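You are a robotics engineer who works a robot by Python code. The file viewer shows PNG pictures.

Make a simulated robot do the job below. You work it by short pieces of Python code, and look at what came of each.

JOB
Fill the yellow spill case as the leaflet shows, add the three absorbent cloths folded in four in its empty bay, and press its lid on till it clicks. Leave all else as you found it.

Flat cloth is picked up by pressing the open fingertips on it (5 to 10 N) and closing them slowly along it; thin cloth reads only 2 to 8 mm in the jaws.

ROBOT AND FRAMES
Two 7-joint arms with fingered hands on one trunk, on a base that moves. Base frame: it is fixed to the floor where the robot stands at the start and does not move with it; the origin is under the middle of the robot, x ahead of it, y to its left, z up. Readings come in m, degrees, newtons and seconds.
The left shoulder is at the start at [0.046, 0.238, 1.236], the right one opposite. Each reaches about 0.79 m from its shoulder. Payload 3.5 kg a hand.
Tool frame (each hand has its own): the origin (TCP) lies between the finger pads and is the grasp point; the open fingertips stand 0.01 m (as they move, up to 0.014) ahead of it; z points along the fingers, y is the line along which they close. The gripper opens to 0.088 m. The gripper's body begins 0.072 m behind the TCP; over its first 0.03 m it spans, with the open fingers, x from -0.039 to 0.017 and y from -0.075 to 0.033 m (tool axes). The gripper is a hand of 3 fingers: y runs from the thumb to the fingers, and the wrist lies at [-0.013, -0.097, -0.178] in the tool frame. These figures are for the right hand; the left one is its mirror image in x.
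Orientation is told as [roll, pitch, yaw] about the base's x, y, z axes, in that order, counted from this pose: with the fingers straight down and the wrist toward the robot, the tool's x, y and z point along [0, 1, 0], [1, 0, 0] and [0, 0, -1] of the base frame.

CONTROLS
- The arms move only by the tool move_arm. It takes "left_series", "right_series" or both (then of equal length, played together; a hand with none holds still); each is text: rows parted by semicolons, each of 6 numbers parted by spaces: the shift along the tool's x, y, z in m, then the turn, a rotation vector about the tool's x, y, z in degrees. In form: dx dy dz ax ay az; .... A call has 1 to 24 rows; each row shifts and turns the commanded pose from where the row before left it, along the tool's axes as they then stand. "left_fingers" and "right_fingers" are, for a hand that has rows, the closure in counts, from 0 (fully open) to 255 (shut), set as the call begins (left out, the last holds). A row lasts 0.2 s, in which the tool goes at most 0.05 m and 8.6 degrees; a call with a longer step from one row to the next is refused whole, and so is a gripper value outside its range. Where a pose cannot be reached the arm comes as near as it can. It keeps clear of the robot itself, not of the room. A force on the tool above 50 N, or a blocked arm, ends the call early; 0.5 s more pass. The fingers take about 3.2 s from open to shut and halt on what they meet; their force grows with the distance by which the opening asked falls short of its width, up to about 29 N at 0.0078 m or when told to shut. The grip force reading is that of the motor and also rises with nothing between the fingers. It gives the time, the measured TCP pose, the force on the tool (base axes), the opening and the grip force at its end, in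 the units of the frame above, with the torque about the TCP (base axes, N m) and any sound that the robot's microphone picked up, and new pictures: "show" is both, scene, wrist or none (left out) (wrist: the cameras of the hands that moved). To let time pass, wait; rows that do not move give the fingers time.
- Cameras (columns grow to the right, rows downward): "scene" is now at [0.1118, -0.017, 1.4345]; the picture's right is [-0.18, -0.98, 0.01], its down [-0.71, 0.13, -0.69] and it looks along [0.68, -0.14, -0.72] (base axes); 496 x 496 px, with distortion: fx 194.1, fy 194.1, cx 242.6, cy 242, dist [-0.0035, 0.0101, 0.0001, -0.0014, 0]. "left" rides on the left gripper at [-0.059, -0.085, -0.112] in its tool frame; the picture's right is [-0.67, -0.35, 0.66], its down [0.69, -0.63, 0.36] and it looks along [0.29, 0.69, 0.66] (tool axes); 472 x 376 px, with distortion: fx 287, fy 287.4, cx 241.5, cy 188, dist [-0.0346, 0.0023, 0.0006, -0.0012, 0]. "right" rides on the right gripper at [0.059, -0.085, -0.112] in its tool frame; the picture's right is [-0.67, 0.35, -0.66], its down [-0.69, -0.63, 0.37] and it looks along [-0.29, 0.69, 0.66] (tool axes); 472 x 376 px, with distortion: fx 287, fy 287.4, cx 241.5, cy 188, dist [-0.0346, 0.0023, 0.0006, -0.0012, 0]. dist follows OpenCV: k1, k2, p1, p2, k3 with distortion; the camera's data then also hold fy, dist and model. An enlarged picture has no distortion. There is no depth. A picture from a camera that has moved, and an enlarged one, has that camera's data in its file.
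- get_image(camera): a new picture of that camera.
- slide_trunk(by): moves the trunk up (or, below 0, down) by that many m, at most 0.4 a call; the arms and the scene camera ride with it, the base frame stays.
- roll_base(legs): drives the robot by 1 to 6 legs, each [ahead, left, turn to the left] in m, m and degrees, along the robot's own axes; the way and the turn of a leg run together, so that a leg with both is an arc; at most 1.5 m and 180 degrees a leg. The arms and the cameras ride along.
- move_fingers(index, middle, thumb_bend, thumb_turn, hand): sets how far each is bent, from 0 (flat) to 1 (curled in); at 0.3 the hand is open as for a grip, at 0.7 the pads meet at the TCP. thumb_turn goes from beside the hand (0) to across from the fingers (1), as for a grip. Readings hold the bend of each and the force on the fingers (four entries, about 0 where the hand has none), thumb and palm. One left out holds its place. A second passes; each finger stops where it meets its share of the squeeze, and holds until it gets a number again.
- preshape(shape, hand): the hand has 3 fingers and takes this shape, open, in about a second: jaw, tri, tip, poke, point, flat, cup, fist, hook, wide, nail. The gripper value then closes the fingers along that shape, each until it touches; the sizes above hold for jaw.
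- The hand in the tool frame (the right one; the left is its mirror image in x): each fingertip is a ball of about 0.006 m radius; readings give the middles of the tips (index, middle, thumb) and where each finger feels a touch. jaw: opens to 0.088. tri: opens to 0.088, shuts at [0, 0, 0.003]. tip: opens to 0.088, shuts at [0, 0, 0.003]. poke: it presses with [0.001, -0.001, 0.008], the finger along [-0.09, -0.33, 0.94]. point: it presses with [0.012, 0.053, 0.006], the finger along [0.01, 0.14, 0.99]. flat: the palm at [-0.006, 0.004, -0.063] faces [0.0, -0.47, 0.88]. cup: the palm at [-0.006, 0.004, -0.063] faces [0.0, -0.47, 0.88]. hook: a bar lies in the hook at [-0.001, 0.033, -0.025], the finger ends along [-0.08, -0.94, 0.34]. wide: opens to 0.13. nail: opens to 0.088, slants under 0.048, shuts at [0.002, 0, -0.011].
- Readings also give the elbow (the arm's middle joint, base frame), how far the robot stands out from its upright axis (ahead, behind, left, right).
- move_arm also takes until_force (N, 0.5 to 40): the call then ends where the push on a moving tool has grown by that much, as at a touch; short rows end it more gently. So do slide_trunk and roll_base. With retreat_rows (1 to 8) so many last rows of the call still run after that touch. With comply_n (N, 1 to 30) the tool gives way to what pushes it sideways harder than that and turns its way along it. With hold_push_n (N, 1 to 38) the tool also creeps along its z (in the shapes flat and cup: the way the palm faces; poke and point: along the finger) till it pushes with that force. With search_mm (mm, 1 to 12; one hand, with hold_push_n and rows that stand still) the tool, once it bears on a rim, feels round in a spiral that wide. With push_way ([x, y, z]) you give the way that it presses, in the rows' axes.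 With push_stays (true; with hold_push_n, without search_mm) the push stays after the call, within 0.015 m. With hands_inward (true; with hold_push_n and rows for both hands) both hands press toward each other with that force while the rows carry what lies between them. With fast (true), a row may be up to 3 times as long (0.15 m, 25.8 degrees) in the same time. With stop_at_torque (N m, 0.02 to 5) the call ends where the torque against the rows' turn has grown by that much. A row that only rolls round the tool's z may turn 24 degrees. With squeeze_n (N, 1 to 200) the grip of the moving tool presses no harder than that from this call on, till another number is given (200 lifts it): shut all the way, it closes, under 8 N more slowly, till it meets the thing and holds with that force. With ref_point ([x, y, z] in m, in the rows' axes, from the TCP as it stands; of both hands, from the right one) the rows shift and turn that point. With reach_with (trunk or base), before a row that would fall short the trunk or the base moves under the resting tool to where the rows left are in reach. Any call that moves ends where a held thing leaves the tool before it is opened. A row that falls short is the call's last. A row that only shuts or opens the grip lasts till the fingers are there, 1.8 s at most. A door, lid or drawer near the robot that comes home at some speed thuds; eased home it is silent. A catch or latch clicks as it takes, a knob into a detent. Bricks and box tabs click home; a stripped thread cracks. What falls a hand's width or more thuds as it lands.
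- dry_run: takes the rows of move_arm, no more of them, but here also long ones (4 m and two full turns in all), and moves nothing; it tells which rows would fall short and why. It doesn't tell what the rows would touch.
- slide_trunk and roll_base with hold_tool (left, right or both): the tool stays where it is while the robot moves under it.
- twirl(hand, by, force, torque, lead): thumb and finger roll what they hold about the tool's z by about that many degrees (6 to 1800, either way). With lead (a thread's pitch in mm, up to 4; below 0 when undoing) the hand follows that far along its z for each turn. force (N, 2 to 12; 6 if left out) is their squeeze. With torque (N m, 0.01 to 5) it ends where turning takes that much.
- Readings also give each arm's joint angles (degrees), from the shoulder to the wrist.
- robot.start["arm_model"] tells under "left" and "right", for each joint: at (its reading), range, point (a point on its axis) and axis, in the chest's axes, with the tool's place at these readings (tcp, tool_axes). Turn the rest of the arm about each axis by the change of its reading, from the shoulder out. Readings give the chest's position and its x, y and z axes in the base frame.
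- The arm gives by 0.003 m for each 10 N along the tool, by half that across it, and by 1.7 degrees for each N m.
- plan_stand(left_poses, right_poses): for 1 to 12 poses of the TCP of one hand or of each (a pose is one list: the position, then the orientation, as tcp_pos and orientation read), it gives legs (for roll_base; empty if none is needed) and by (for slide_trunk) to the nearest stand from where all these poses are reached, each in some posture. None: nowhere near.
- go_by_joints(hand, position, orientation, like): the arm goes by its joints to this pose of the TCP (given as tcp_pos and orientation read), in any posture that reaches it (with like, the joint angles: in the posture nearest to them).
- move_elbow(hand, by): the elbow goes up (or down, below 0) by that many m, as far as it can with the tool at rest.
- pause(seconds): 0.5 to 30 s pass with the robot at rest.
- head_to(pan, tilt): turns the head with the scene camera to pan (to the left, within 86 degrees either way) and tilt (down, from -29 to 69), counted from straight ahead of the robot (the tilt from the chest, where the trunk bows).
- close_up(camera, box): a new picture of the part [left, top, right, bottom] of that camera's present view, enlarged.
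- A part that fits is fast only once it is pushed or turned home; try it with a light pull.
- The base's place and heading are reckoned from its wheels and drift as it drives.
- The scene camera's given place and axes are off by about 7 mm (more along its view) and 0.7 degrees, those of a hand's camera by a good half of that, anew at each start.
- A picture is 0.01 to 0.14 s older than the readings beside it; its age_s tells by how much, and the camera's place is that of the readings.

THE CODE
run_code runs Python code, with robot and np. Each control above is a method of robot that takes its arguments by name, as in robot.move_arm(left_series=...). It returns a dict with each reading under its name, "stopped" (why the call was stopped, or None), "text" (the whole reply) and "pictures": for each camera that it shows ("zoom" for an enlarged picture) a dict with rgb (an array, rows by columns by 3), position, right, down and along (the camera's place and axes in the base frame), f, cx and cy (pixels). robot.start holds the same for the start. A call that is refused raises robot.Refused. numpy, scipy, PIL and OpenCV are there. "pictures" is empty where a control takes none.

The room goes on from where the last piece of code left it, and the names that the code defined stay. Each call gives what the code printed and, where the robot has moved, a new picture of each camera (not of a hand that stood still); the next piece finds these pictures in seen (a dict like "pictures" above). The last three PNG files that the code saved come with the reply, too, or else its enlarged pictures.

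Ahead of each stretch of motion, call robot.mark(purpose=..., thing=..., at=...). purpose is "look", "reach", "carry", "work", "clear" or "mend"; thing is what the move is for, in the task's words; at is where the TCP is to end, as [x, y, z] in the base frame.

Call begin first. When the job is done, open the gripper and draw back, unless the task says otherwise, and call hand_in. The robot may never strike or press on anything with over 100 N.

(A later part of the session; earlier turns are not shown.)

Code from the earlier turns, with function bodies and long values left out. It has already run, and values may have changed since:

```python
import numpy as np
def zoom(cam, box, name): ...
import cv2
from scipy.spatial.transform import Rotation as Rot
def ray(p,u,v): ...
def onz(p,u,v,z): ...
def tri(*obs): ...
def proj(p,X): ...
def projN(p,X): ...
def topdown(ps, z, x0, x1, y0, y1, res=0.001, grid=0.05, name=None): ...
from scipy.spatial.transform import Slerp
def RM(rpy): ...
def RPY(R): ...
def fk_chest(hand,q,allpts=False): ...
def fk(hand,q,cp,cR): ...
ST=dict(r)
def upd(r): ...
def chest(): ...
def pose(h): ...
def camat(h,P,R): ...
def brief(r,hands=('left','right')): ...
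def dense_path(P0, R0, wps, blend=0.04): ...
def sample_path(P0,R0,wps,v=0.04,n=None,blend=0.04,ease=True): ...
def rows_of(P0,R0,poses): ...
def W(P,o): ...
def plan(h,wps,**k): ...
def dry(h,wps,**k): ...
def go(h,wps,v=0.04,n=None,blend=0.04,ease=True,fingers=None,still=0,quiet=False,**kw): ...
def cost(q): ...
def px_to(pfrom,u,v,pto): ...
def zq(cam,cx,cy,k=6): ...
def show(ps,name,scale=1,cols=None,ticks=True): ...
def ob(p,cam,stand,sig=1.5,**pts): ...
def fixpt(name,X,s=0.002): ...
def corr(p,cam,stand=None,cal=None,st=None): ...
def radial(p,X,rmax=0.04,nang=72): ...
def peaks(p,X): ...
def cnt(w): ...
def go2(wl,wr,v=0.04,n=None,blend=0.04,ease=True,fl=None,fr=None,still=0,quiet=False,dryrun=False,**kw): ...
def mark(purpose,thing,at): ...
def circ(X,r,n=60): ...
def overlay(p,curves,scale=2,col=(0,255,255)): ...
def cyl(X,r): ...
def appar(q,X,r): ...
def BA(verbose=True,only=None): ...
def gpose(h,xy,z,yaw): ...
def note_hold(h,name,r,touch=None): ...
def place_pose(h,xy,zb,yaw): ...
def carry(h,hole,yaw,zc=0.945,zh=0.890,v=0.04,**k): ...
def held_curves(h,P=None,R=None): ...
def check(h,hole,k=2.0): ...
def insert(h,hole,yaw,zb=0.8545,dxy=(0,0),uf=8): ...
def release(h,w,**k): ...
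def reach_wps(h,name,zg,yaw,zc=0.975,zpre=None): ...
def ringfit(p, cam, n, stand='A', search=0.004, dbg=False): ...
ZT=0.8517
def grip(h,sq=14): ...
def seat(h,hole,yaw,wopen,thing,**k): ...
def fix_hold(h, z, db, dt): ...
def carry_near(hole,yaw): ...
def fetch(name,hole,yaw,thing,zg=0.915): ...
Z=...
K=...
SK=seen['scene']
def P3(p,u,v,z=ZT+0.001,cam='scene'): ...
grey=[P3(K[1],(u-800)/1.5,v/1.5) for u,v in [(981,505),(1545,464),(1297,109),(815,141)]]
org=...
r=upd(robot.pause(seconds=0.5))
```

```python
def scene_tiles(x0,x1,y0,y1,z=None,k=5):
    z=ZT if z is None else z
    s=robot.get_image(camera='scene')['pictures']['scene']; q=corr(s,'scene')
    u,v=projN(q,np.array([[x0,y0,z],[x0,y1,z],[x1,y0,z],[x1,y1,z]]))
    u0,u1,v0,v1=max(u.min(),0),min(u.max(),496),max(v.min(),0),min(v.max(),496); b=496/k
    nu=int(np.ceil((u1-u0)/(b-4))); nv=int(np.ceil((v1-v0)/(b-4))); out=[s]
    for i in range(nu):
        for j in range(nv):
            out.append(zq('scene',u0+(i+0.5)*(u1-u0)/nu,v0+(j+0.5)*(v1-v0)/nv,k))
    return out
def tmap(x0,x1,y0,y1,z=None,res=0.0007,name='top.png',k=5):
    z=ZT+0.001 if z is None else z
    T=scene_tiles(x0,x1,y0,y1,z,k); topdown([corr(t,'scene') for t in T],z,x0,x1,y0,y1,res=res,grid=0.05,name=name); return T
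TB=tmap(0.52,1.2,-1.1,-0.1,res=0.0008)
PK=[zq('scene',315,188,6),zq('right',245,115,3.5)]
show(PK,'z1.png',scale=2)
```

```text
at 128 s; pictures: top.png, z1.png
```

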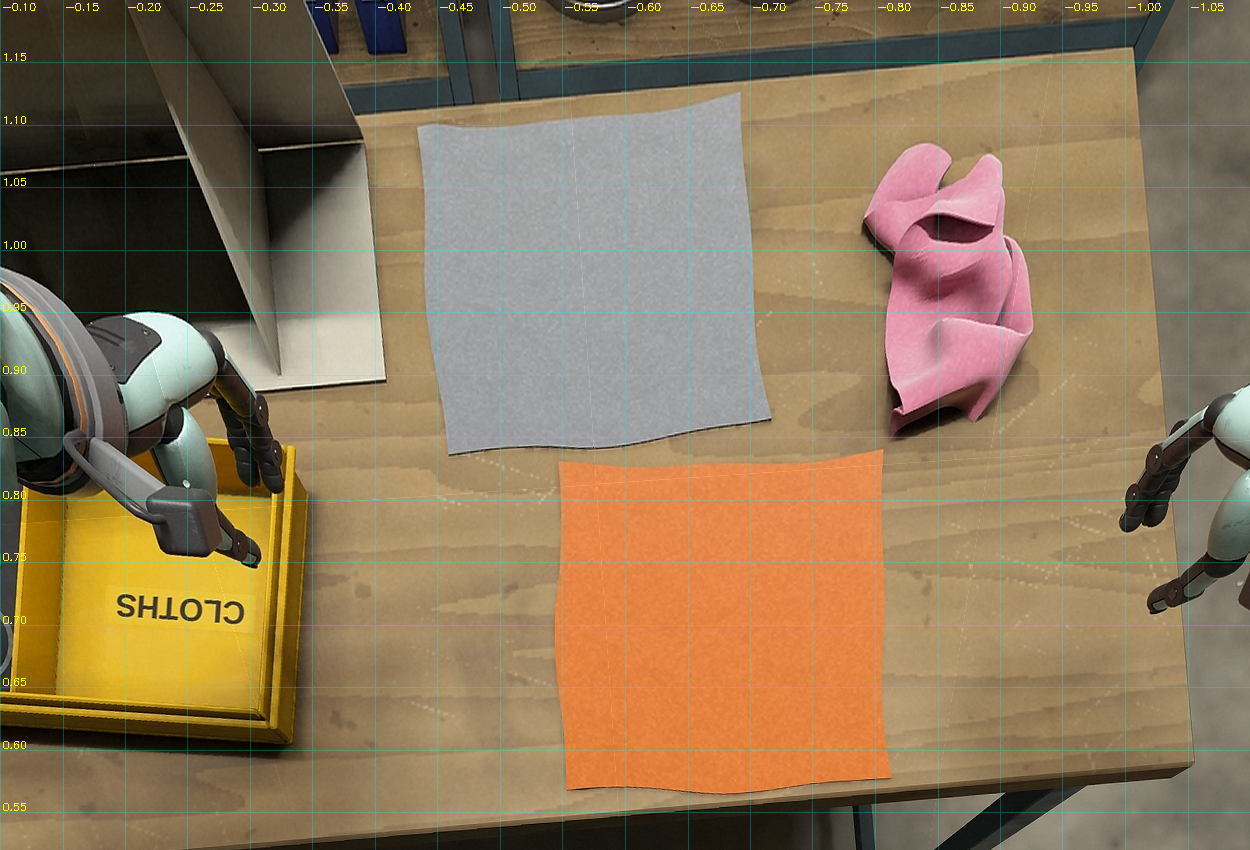

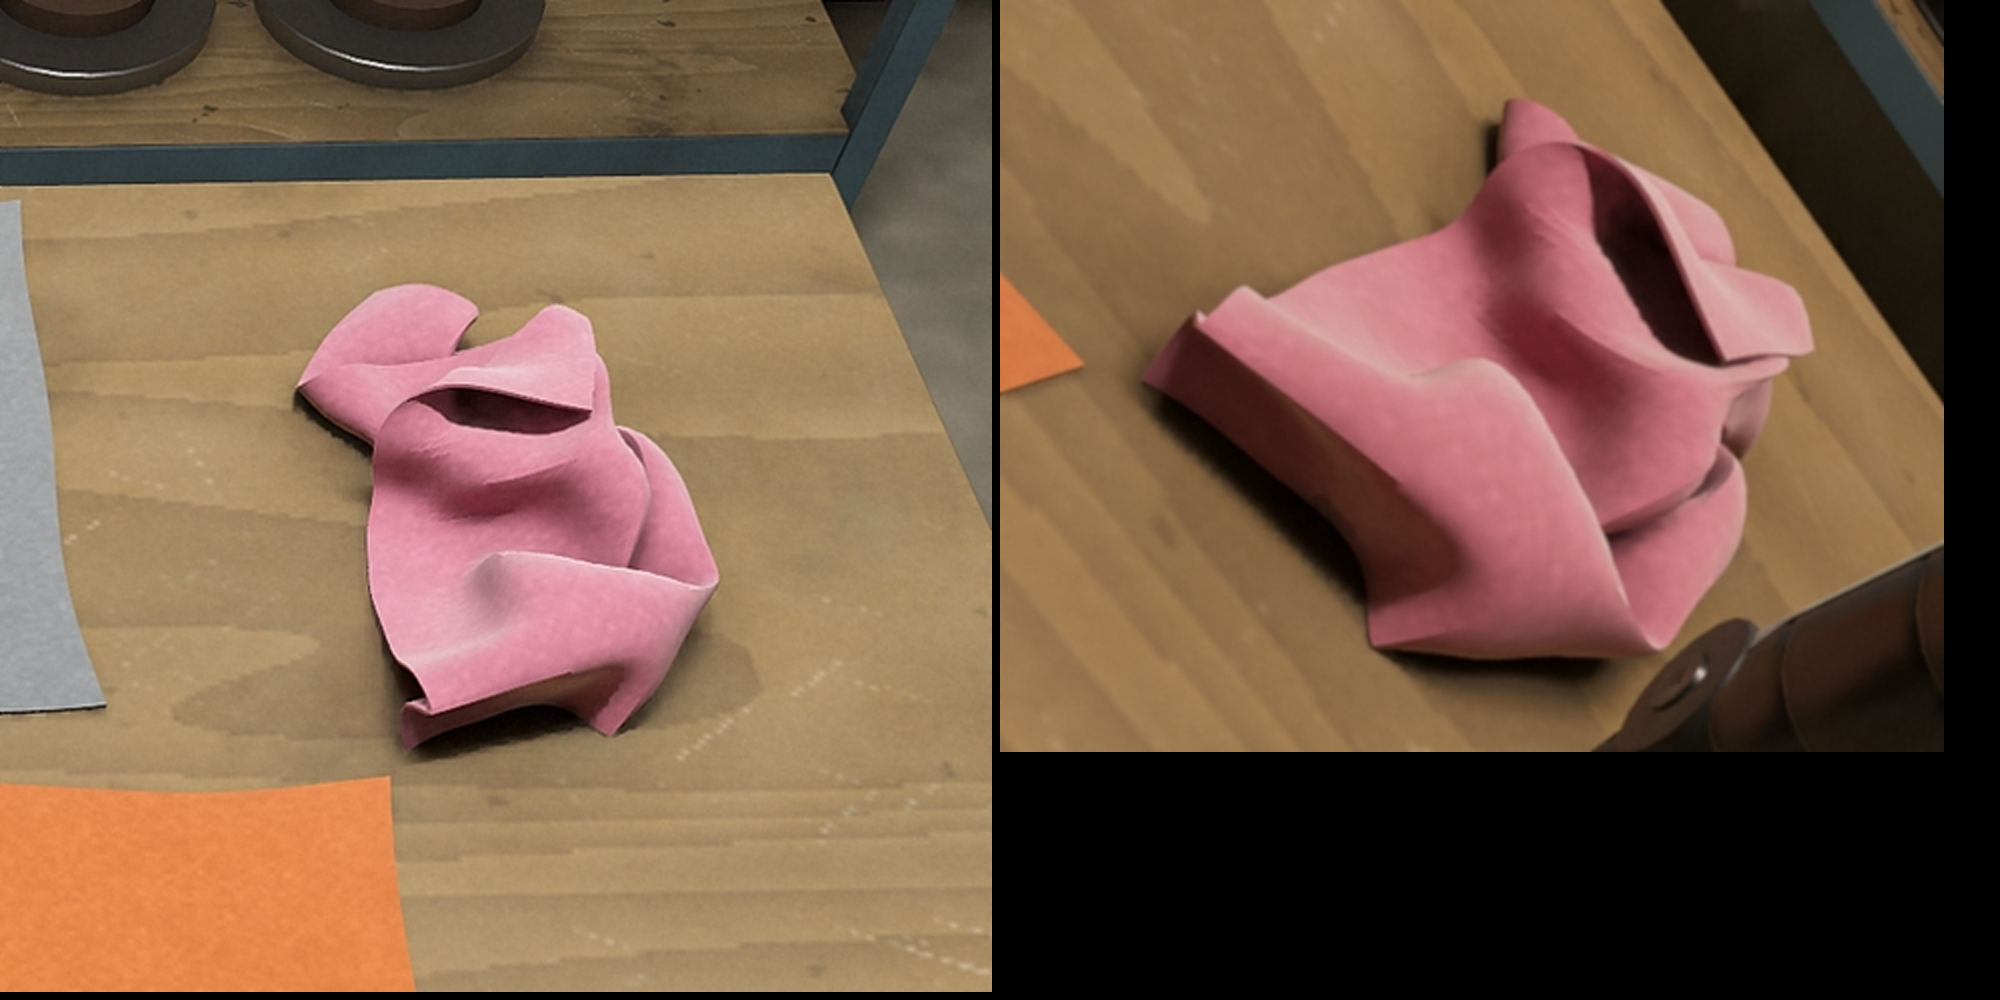

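```python
def cloth_mask(im,col):
    h=cv2.cvtColor(im,cv2.COLOR_RGB2HSV).astype(int); H_,S_,V_=h[...,0],h[...,1],h[...,2]
    if col=='orange': return (H_>=4)&(H_<=13)&(S_>125)&(V_>150)
    if col=='grey': return (S_<35)&(V_>125)&(V_<215)
    if col=='pink': return ((H_>155)|(H_<3))&(S_>45)&(V_>70)
def corners(T,col,x0,x1,y0,y1,z=None,cam='scene'):
    z=ZT+0.001 if z is None else z; res=0.0005
    im=topdown([corr(t,cam) for t in T],z,x0,x1,y0,y1,res=res,grid=0)
    m=cv2.morphologyEx(cloth_mask(im,col).astype(np.uint8),cv2.MORPH_OPEN,np.ones((3,3),np.uint8))
    n,l,st,_=cv2.connectedComponentsWithStats(m); m=l==(1+np.argmax(st[1:,4])); rr,cc=np.nonzero(m); X=x1-rr*res;Y=y1-cc*res
    out={}
    for k,(a,b) in dict(NL=(-1,1),NR=(-1,-1),FR=(1,-1),FL=(1,1)).items():
        i=np.argmax(a*X+b*Y); out[k]=np.array([X[i],Y[i],z])
    print(col,{k:v[:2].round(4).tolist() for k,v in out.items()},'area',round(m.sum()*res*res,5)); return out
CO=corners(TB,'orange',0.52,0.87,-0.85,-0.5); CG=corners(TB,'grey',0.82,1.15,-0.75,-0.42)
def unit(v): v=np.array(v,float); return v/np.linalg.norm(v)
u=unit(CO['FL']-CO['NL']+CO['FR']-CO['NR']); w=np.array([-u[1],u[0],0]); yaw=np.degrees(np.arctan2(u[1],u[0])); print(yaw)
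pl=CO['FL']-0.030*u-0.021*w; pr=CO['FR']-0.033*u+0.021*w
wl=[W([pl[0]-0.03,pl[1]+0.02,0.93],[0,-2,yaw]),W([pl[0],pl[1],ZT+0.022],[0,-2,yaw])]
wr=[W([pr[0]-0.03,pr[1]-0.02,0.93],[0,-2,yaw]),W([pr[0],pr[1],ZT+0.022],[0,-2,yaw])]
el=CO['NL']+0.05*u-0.021*w; er=CO['NR']+0.05*u+0.021*w
d=go2(wl+[W([0.71,el[1],0.93],[0,-25,yaw]),W([el[0],el[1],ZT+0.028],[0,-50,yaw])],wr+[W([0.71,er[1],0.93],[0,-25,yaw]),W([er[0],er[1],ZT+0.028],[0,-50,yaw])],dryrun=True)
if 'every row is in reach' in d['text']:
    mark('reach','far corners of the orange cloth',[pr[0],pr[1],ZT+0.01])
    r=go2(wl,wr,fl=cnt(0.037),fr=cnt(0.037),still=1)
    print(r['left_fingertips'],r['right_fingertips'])
```

```text
orange {'NL': [0.569, -0.5535], 'NR': [0.5785, -0.8125], 'FR': [0.841, -0.8055], 'FL': [0.8305, -0.547]} area 0.06719
grey {'NL': [0.8375, -0.4585], 'NR': [0.866, -0.716], 'FR': [1.1255, -0.691], 'FL': [1.098, -0.4345]} area 0.06709
1.475805259634804
16 every row is in reach
left fingertips at the last pose, as now bent (base frame): [[0.636, -0.579, 0.893], [0.636, -0.564, 0.894], [0.607, -0.574, 0.861]]
right fingertips at the last pose, as now bent (base frame): [[0.647, -0.784, 0.896], [0.646, -0.798, 0.896], [0.614, -0.79, 0.858]]
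t=131.5 stop=None
 left P=[0.8007, -0.5693, 0.8737] O=[0.1, -2.0, 1.5] F=[-1.9, 1.5, 0.0] T=[-0.3, -0.15, -0.01] open=0.0354 grip=0.1 ff=[0.0, 0.0, 0.0, 0.0, 0.1, 0.0] q=[55.8, 16.1, -54.9, 73.0, 41.6, -82.7, 84.6]
 right P=[0.8078, -0.7855, 0.8745] O=[0.2, -2.2, 1.3] F=[-0.6, -1.4, -1.0] T=[0.1, -0.36, 0.26] open=0.037 grip=0.0 ff=[0.0, 0.0, 0.0, 0.0, 0.1, 0.0] q=[44.3, 43.3, -49.1, 90.5, 47.6, -74.9, 77.5]
 base=[0.2315, -0.6178, 3.9] chest=[0.2223, -0.6178, 1.2295]
 extra={"left joints allow a turn about the tool's z of": [90.0, -60.0], "right joints allow a turn about the tool's z of": [110.0, -110.0]}
[[-0.005, 0.0239, 0.0044], [0.0093, 0.0246, 0.0035], [0.0, -0.0249, 0.0021]] [[0.0053, 0.0242, 0.0036], [-0.0095, 0.0243, 0.0025], [0.0007, -0.0262, 0.0024]]
at 132 s; pictures: scene, right, left
```

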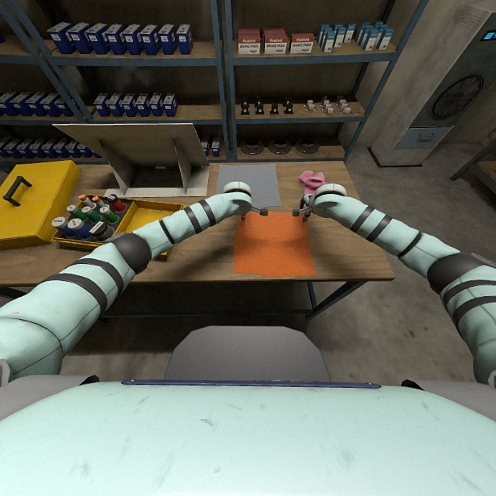

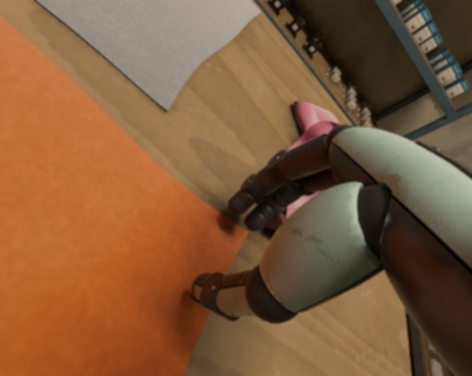

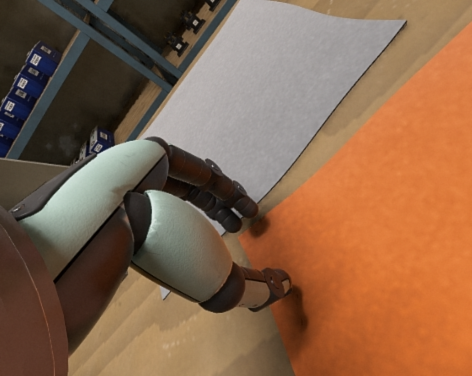

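```python
def tips(h):
    P,R=pose(h); return np.array(ST[h+'_fingertips'])@R.T+P
print(onz(corr(seen['left'],'left'),238,237,ZT+0.001),onz(corr(seen['right'],'right'),250,229,ZT+0.001)); print(tips('left'),tips('right'))
Z0='0 0 0 0 0 0'
mark('work','pinch the far corners of the orange cloth',[pr[0],pr[1],ZT+0.01])
r=go2([W([pl[0],pl[1],ZT+0.012],[0,-2,yaw])],[W([pr[0],pr[1],ZT+0.012],[0,-2,yaw])],n=2,ease=False,quiet=True)
r=upd(robot.move_arm(left_series=';'.join([Z0]*4),right_series=';'.join([Z0]*4),hold_push_n=7)); brief(r)
print(tips('left'),tips('right'))
```

```text
[ 0.8312 -0.5476  0.8527] [ 0.8435 -0.8059  0.8527]
[[ 0.8249 -0.5737  0.8701]
 [ 0.8252 -0.5594  0.8711]
 [ 0.7759 -0.5699  0.8707]] [[ 0.832  -0.7796  0.8719]
 [ 0.8324 -0.7944  0.8729]
 [ 0.7817 -0.7854  0.8711]]
t=133.4 stop=None
 left P=[0.8016, -0.5689, 0.861] O=[0.0, -1.8, 1.5] F=[-0.7, 0.2, 7.5] T=[-0.05, 0.17, 0.04] open=0.0351 grip=0.1 ff=[0.1, 0.0, 0.1, 0.1, 0.0, 0.1] q=[55.6, 15.3, -55.6, 70.0, 40.3, -79.6, 83.5]
 right P=[0.8068, -0.7845, 0.8617] O=[0.1, -1.4, 1.9] F=[-0.5, -1.0, 8.0] T=[0.14, 0.1, 0.24] open=0.0377 grip=0.0 ff=[0.0, 0.0, 0.0, 0.0, 0.0, 0.1] q=[44.1, 42.2, -49.8, 87.9, 47.2, -72.7, 75.6]
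 base=[0.2315, -0.6178, 3.9] chest=[0.2199, -0.6176, 1.2296]
 extra={'left_mean force': [-1.32, 0.61, 4.59], 'right_mean force': [-0.09, -0.82, 5.34], "left joints allow a turn about the tool's z of": [90.0, -60.0], "right joints allow a turn about the tool's z of": [110.0, -100.0]}
[[ 0.8257 -0.5733  0.8574]
 [ 0.826  -0.559   0.8583]
 [ 0.7767 -0.5691  0.8571]] [[ 0.8309 -0.7784  0.8587]
 [ 0.8315 -0.7932  0.8598]
 [ 0.782  -0.7849  0.8589]]
at 133 s; pictures: scene, right, left
```

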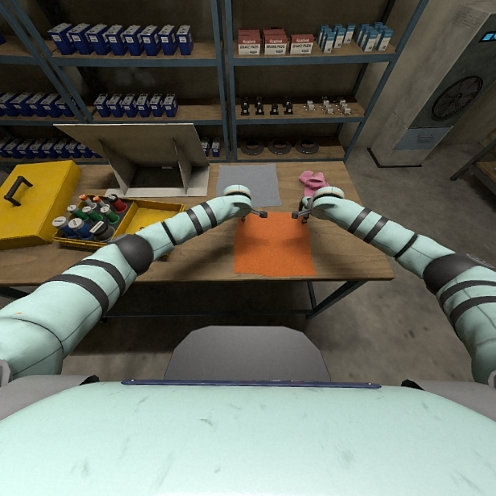

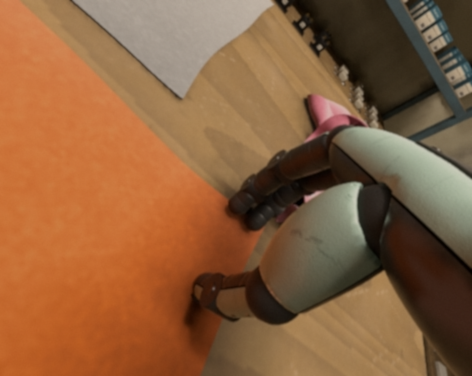

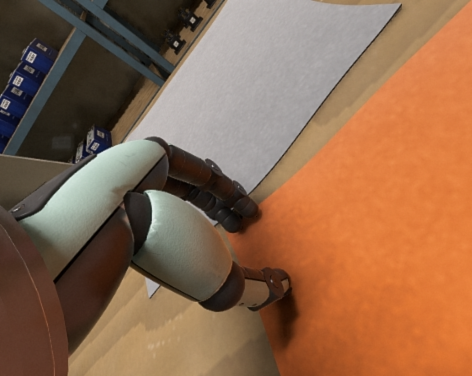

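```python
r=upd(robot.move_arm(left_series=';'.join([Z0]*9),right_series=';'.join([Z0]*9),hold_push_n=7,left_fingers=255,right_fingers=255,squeeze_n=200)); brief(r)
print(tips('left'),tips('right'))
show([zq('left',275,245,2.5),zq('right',205,245,2.5),zq('scene',275,228,4.5)],'z1.png',scale=1.3)
```

```text
t=137.8 stop=None
 left P=[0.8014, -0.5692, 0.8627] O=[0.0, -2.1, 1.5] F=[0.4, 0.5, 7.7] T=[-0.18, 0.13, -0.14] open=0.0 grip=28.9 ff=[0.0, 0.0, 0.0, 0.0, 0.0, 0.1] q=[55.5, 15.3, -55.5, 70.6, 40.0, -80.0, 83.8]
 right P=[0.8068, -0.7834, 0.8618] O=[0.3, -1.7, 1.9] F=[-0.2, 1.5, 6.7] T=[0.16, 0.03, 0.2] open=0.0 grip=29.2 ff=[0.1, 0.0, 0.0, 0.0, 0.0, 0.1] q=[43.9, 42.1, -49.6, 88.1, 46.7, -72.5, 75.8]
 base=[0.2315, -0.6178, 3.9] chest=[0.2202, -0.6173, 1.2296]
 extra={'left_mean force': [0.5, 0.31, 7.63], 'right_mean force': [-0.71, 1.24, 6.84], "left joints allow a turn about the tool's z of": [90.0, -60.0], "right joints allow a turn about the tool's z of": [110.0, -110.0]}
[[ 0.8031 -0.5753  0.8595]
 [ 0.7998 -0.5599  0.8611]
 [ 0.793  -0.5676  0.8609]] [[ 0.806  -0.7786  0.8584]
 [ 0.8054 -0.7928  0.8604]
 [ 0.7974 -0.7828  0.859 ]]
at 138 s; pictures: scene, right, left
```

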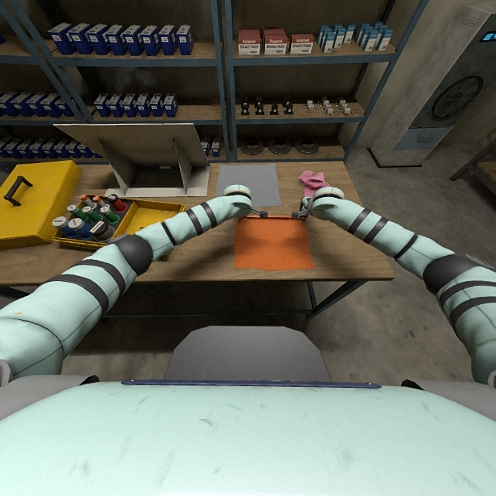

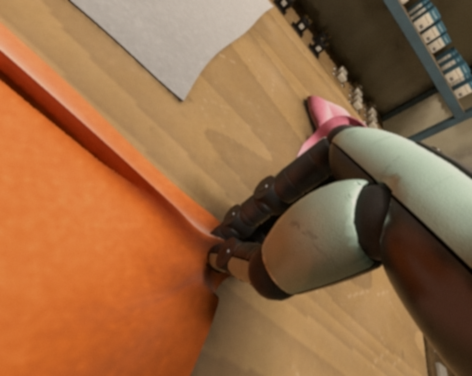

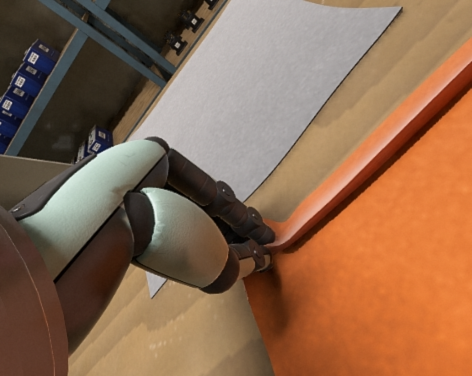

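```python
a=zq('left',275,245,3);b=zq('right',205,245,3);c=zq('scene',275,232,4.5)
show([a,b,c],'pinch.png',scale=1.3)
T=tmap(0.52,0.9,-0.9,-0.48,res=0.0006)
```

```text
at 138 s; pictures: top.png
```

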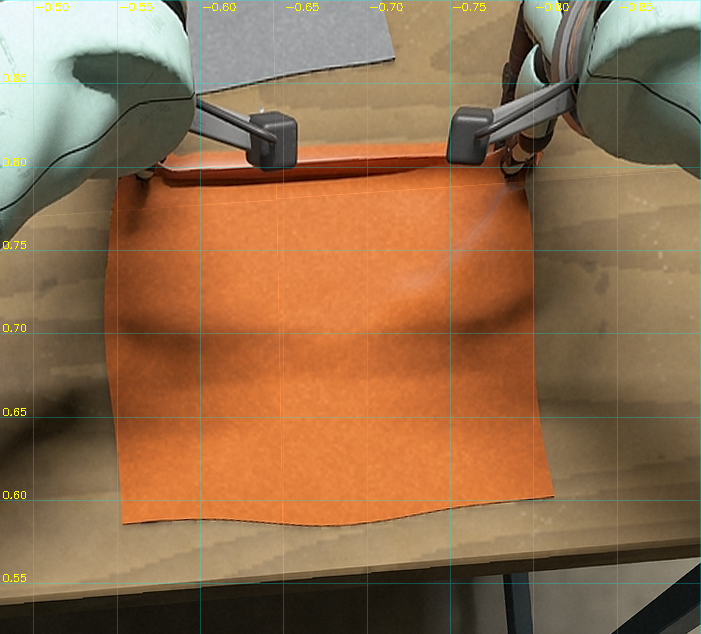

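```python
show([a,b],'pinch.png',scale=2)
```

```text
at 138 s; pictures: pinch.png
```

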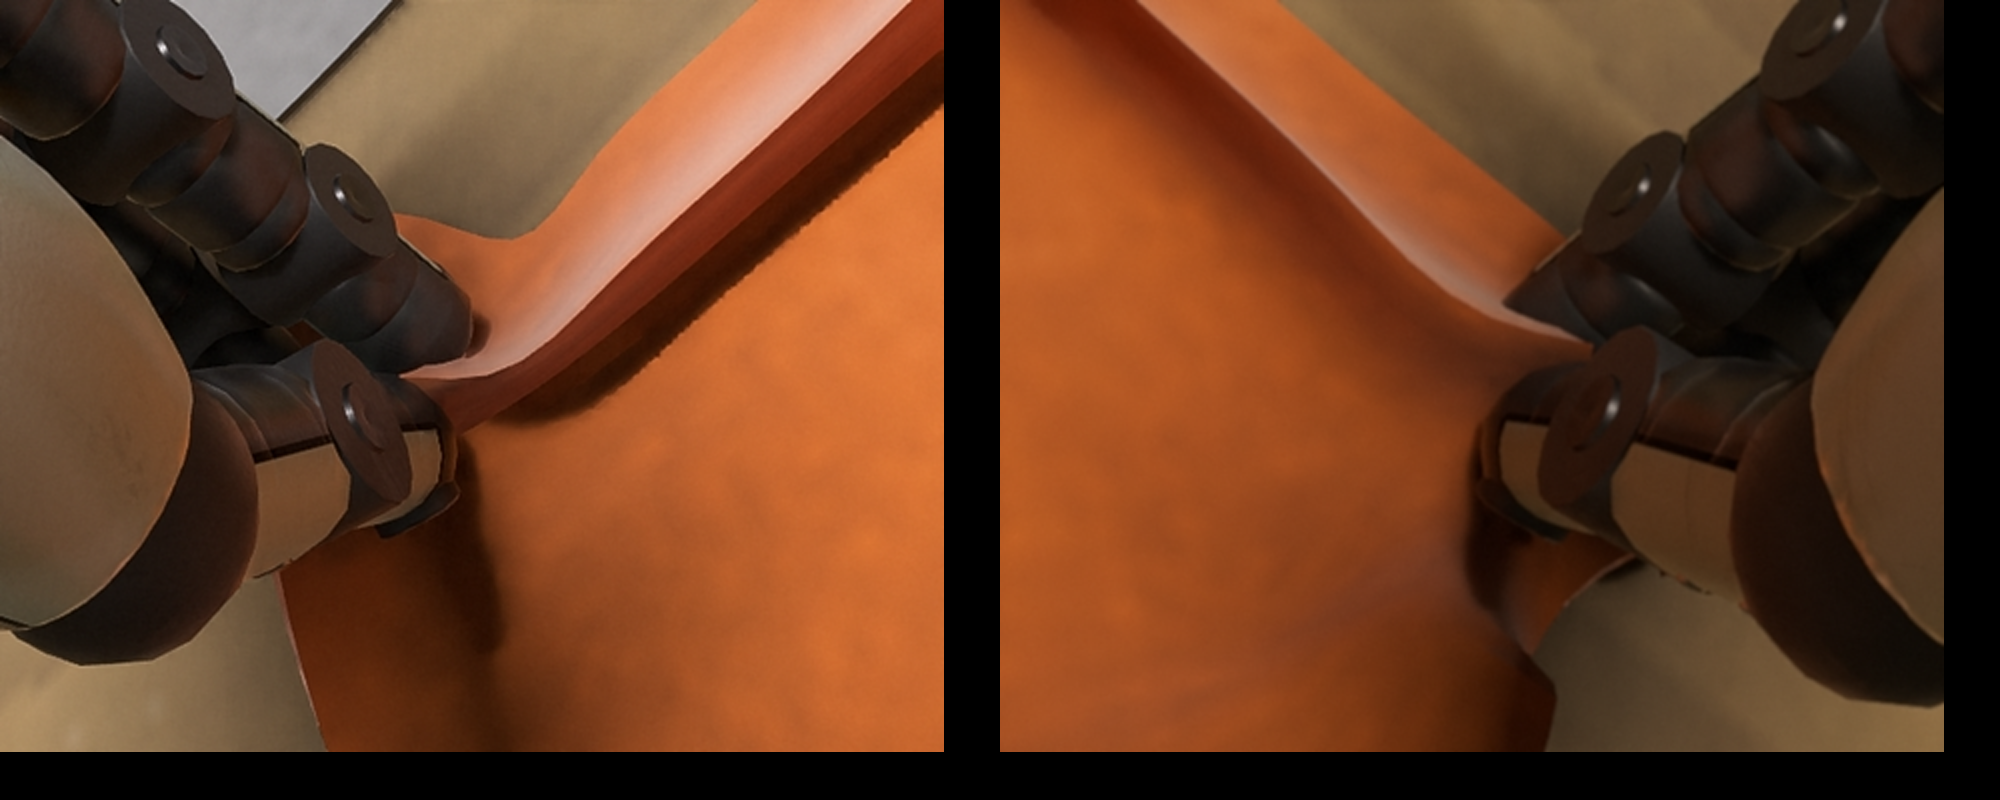

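```python
def arc(P0,R0,P1,R1,hh,n=8):
    P0=np.array(P0);P1=np.array(P1); sl=Slerp([0,1],Rot.from_matrix([R0,R1])); out=[]
    for i in range(1,n+1):
        a=np.pi*i/n; s=(1-np.cos(a))/2
        P=P0+(P1-P0)*s+np.array([0,0,hh*np.sin(a)]); out.append((P,sl([i/n]).as_matrix()[0]))
    return out
NL=np.array([0.586,-0.553,ZT]);NR=np.array([0.602,-0.812,ZT])
el=NL+0.052*u-0.021*w+[0,0,0.026]; er=NR+0.058*u+0.024*w+[0,0,0.026]
wl=arc(*pose('left'),el,RM([0,-50,yaw]),0.058); wr=arc(*pose('right'),er,RM([0,-50,yaw]),0.055)
mark('work','fold the orange cloth in half',er)
r=go2(wl,wr,v=0.025,blend=0.012,still=1)
T=tmap(0.5,0.9,-0.9,-0.48,res=0.0006)
show([zq('left',290,200,1.5),zq('right',190,200,1.5)],'pinch.png',scale=2)
```

```text
t=141.1 stop=None
 left P=[0.6387, -0.5721, 0.8749] O=[-0.3, -49.7, 1.7] F=[0.2, -4.5, 0.5] T=[0.14, 0.22, 0.23] open=0.0 grip=29.0 ff=[0.0, 0.0, 0.0, 0.0, 0.0, 0.0] q=[29.3, 22.9, -79.7, 103.2, -28.3, -99.6, 126.5]
 right P=[0.6596, -0.7867, 0.8725] O=[-1.0, -49.9, 1.9] F=[-2.4, 2.2, 0.6] T=[-0.01, -0.17, 0.01] open=0.0 grip=29.1 ff=[0.0, 0.1, 0.0, 0.1, 0.0, 0.0] q=[7.9, 44.5, -56.7, 114.2, -45.0, -74.2, 121.8]
 base=[0.2315, -0.6178, 3.9] chest=[0.22, -0.6178, 1.2296]
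 extra={"left joints allow a turn about the tool's z of": [150.0, -60.0], "right joints allow a turn about the tool's z of": [90.0, -330.0]}
at 141 s; pictures: scene, right, left, top.png, pinch.png
```

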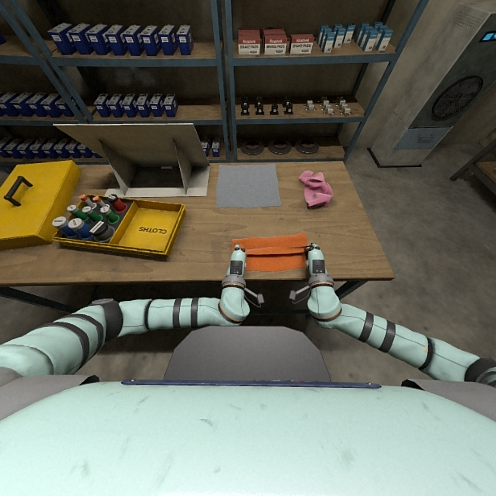

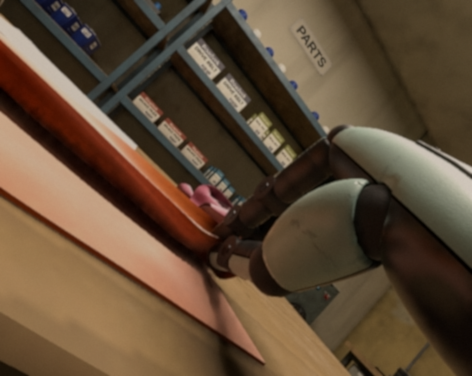

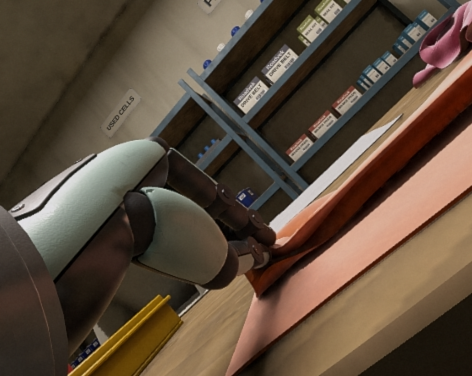

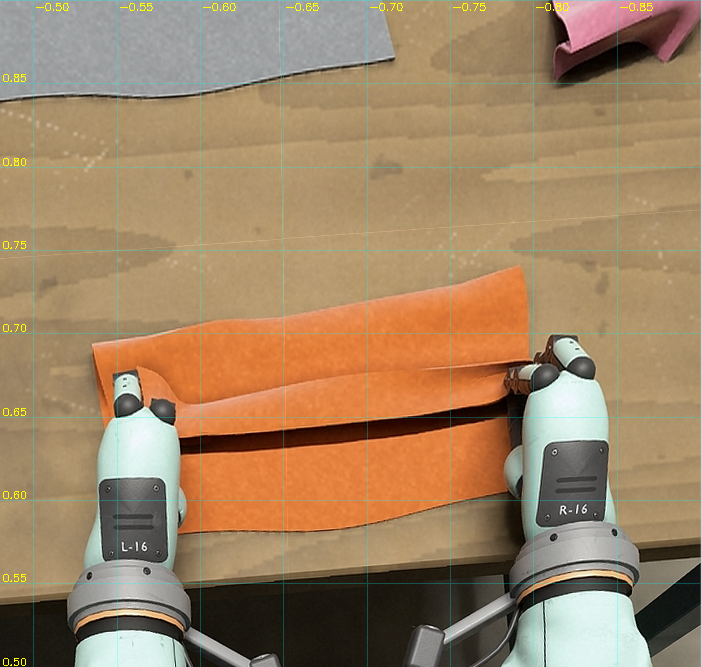

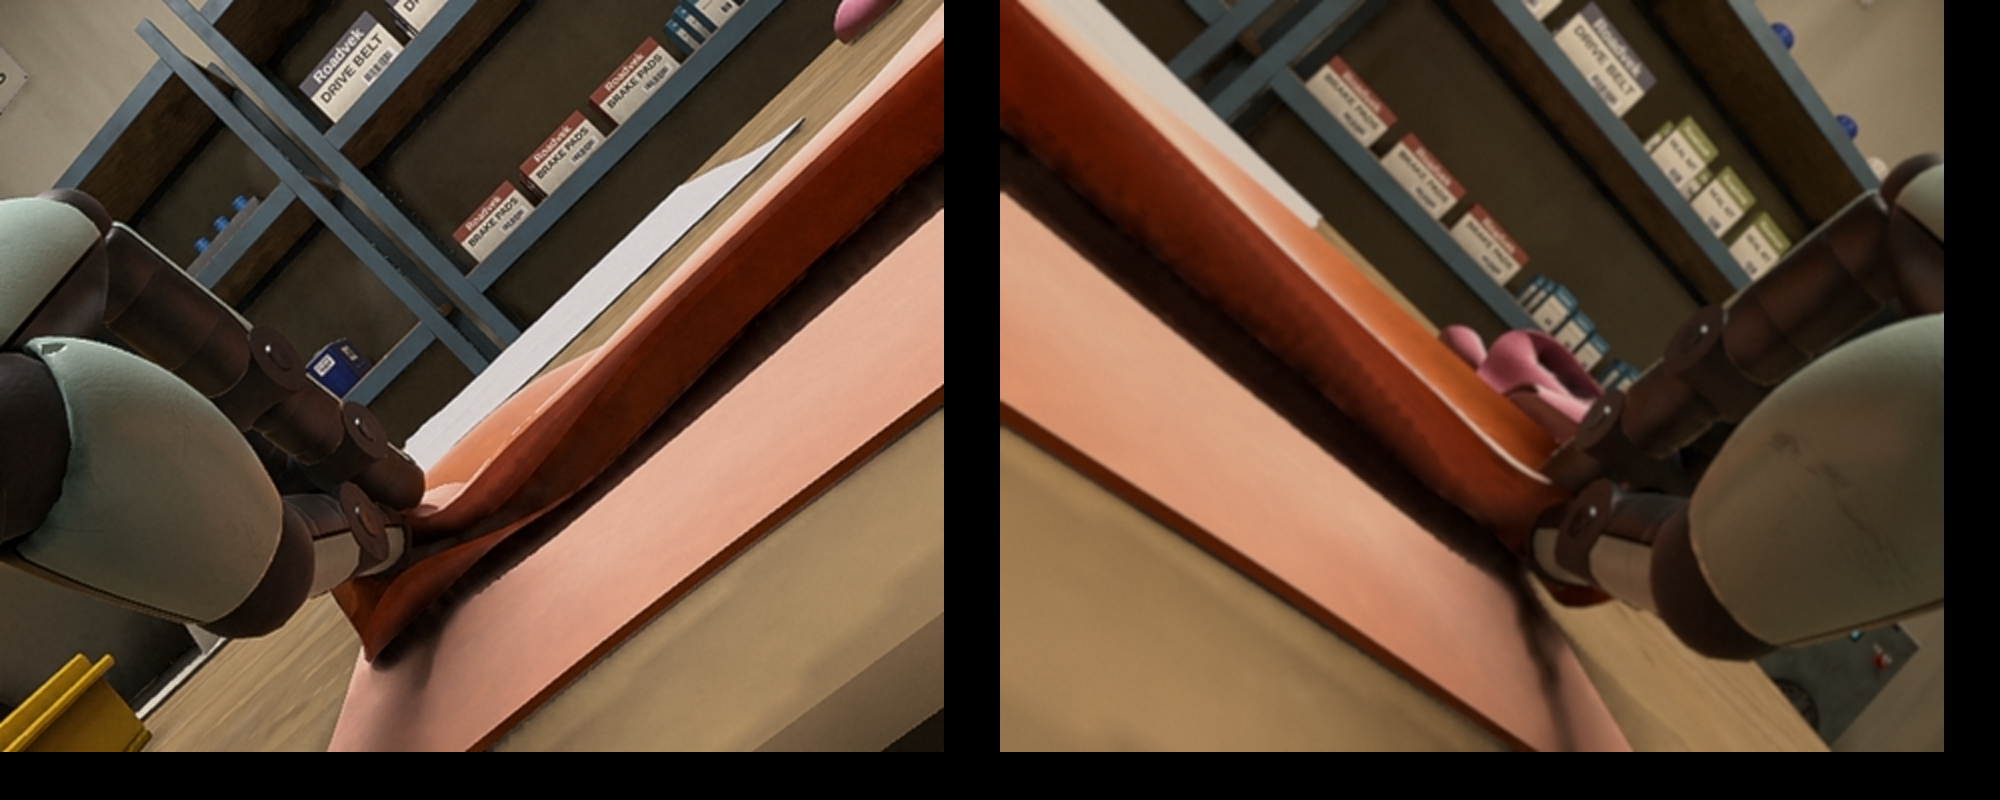

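```python
mark('clear','orange cloth',er+[-0.02,0,0.01])
Pl,Rl=pose('left');Pr,Rr=pose('right')
r=go2([(Pl+[0,0,0.005],Rl)],[(Pr+[0,0,0.007],Rr)],n=4,ease=False,fl=cnt(0.024),fr=cnt(0.024),still=2)
T=tmap(0.5,0.9,-0.9,-0.48,res=0.0006)
show([zq('left',290,200,1.5),zq('right',190,200,1.5)],'pinch.png',scale=2)
print(tips('left'),tips('right'))
```

```text
t=142.4 stop=None
 left P=[0.6383, -0.572, 0.8804] O=[-0.2, -49.6, 1.6] F=[-1.3, -1.1, -0.6] T=[0.06, -0.15, -0.06] open=0.026 grip=0.0 ff=[0.0, 0.0, 0.0, 0.0, 0.0, 0.0] q=[29.3, 23.2, -79.4, 104.4, -27.9, -99.9, 125.5]
 right P=[0.6599, -0.7874, 0.8798] O=[-0.8, -50.3, 1.7] F=[-1.7, 0.0, -0.5] T=[-0.08, -0.32, -0.31] open=0.0231 grip=0.1 ff=[0.1, 0.0, 0.0, 0.0, 0.0, 0.1] q=[7.7, 44.9, -56.1, 115.5, -44.6, -74.4, 121.1]
 base=[0.2315, -0.6178, 3.9] chest=[0.2201, -0.6178, 1.2296]
 extra={'left_mean force': [-1.38, -1.15, -0.51], 'right_mean force': [-1.64, 0.19, -0.39], "left joints allow a turn about the tool's z of": [150.0, -60.0], "right joints allow a turn about the tool's z of": [90.0, -330.0]}
[[ 0.6522 -0.5768  0.8913]
 [ 0.6525 -0.5624  0.8935]
 [ 0.6269 -0.5722  0.8657]] [[ 0.6746 -0.7822  0.8918]
 [ 0.6747 -0.7976  0.8915]
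 [ 0.6498 -0.7868  0.8631]]
at 142 s; pictures: scene, right, left, top.png, pinch.png
```

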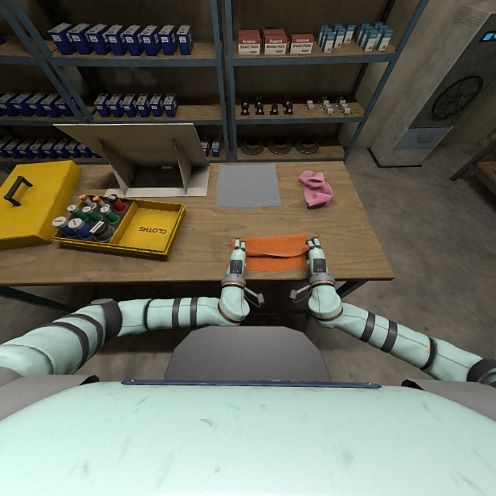

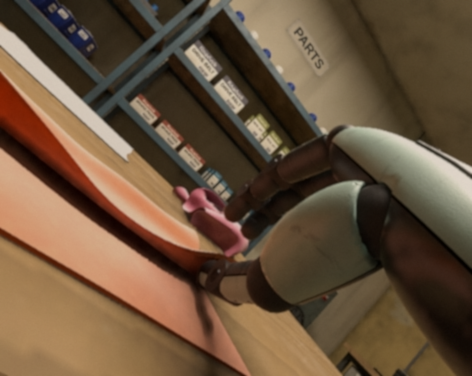

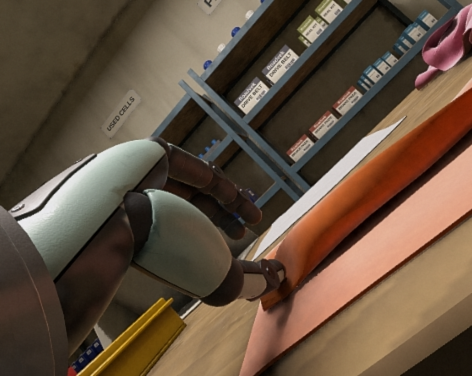

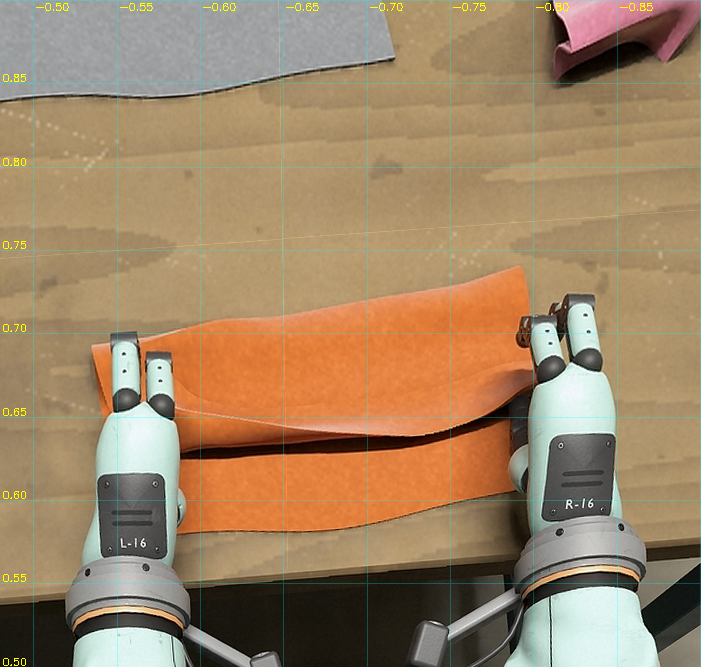

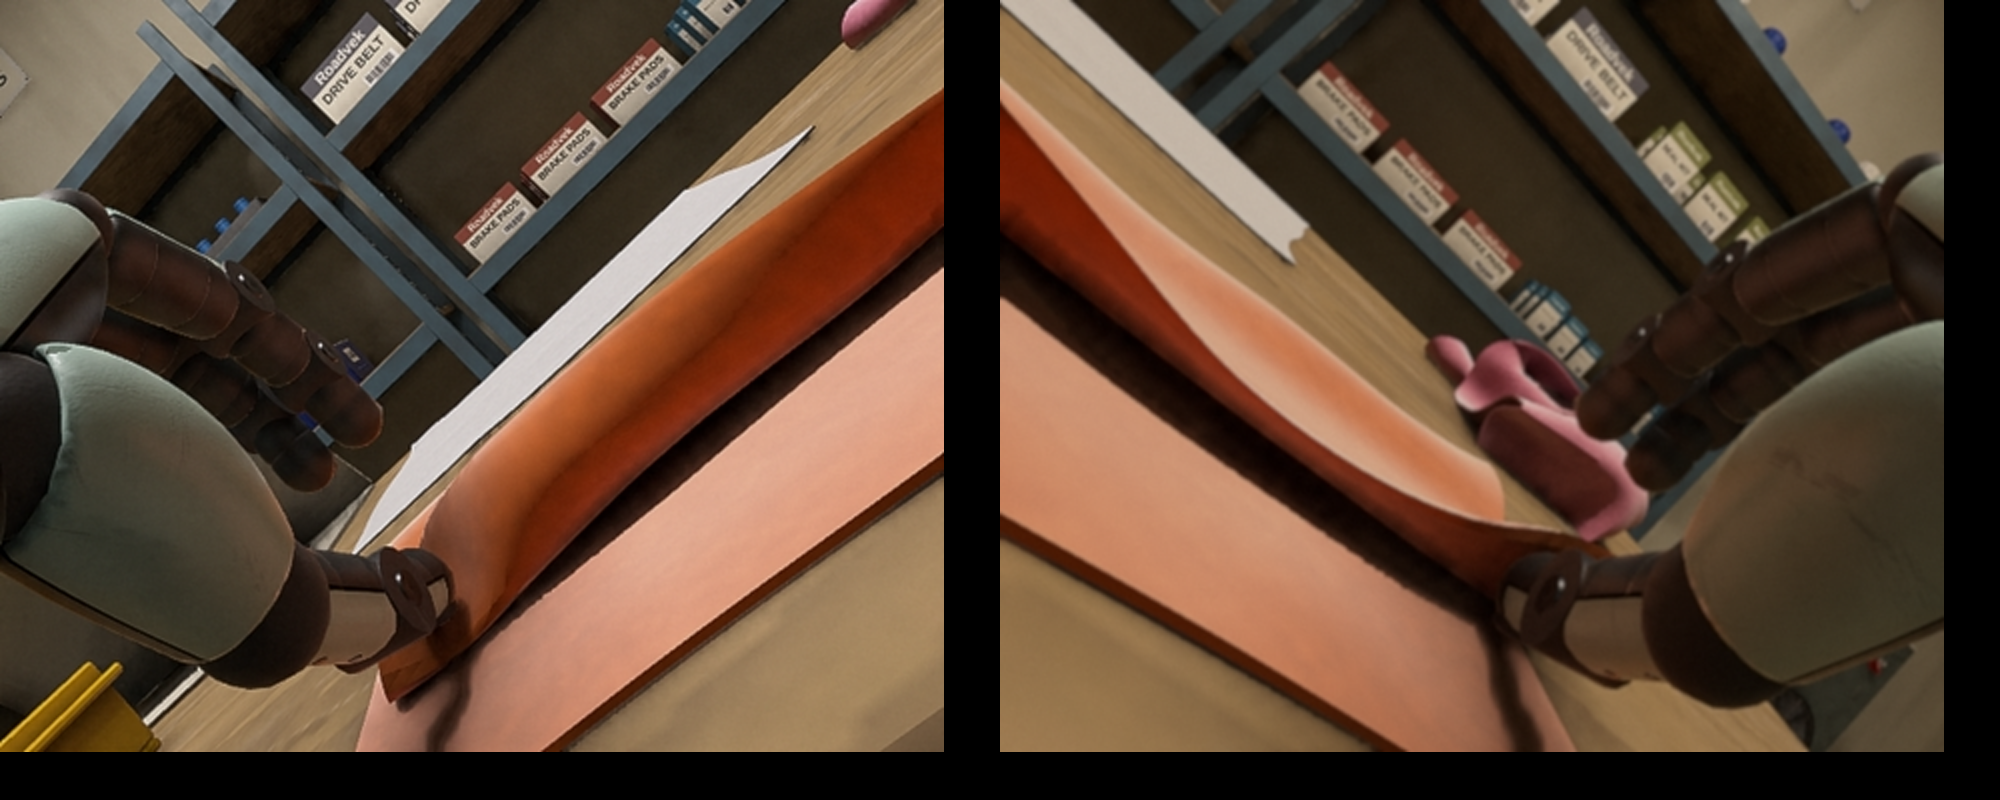

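```python
Pl,Rl=pose('left');Pr,Rr=pose('right')
def brush(P,dx=0.0):
    return [W([P[0]-0.003,P[1],0.874],[0,-22,yaw]),W([P[0]-0.075,P[1],0.873],[0,-22,yaw]),W([P[0]-0.10,P[1],0.91],[0,-22,yaw])]
mark('clear','orange cloth',[Pr[0]-0.1,Pr[1],0.91])
r=go2(brush(Pl),brush(Pr),v=0.025,blend=0.01,still=2)
T=tmap(0.5,0.9,-0.9,-0.48,res=0.0006)
show([zq('left',290,150,1.3),zq('right',190,150,1.3)],'pinch.png',scale=2)
```

```text
t=146.0 stop=None
 left P=[0.5388, -0.5724, 0.9091] O=[0.0, -22.2, 1.3] F=[-1.4, 0.7, -0.2] T=[-0.08, 0.01, -0.19] open=0.026 grip=0.0 ff=[0.1, 0.1, 0.0, 0.0, 0.1, 0.0] q=[17.6, 20.4, -70.3, 130.7, 2.1, -118.0, 105.5]
 right P=[0.5605, -0.7879, 0.9099] O=[0.1, -21.9, 1.7] F=[-1.2, -1.0, -0.1] T=[-0.11, -0.13, 0.15] open=0.0234 grip=0.1 ff=[0.0, 0.1, 0.1, 0.0, 0.0, 0.0] q=[-16.6, 29.8, -31.3, 143.8, -3.3, -77.1, 66.5]
 base=[0.2315, -0.6178, 3.9] chest=[0.2201, -0.6182, 1.2294]
 extra={'left_mean force': [-0.96, 0.41, 0.33], 'right_mean force': [-0.45, -1.53, 0.6], "left joints allow a turn about the tool's z of": [150.0, -40.0], "right joints allow a turn about the tool's z of": [40.0, 0.0]}
at 146 s; pictures: scene, right, left, top.png, pinch.png
```

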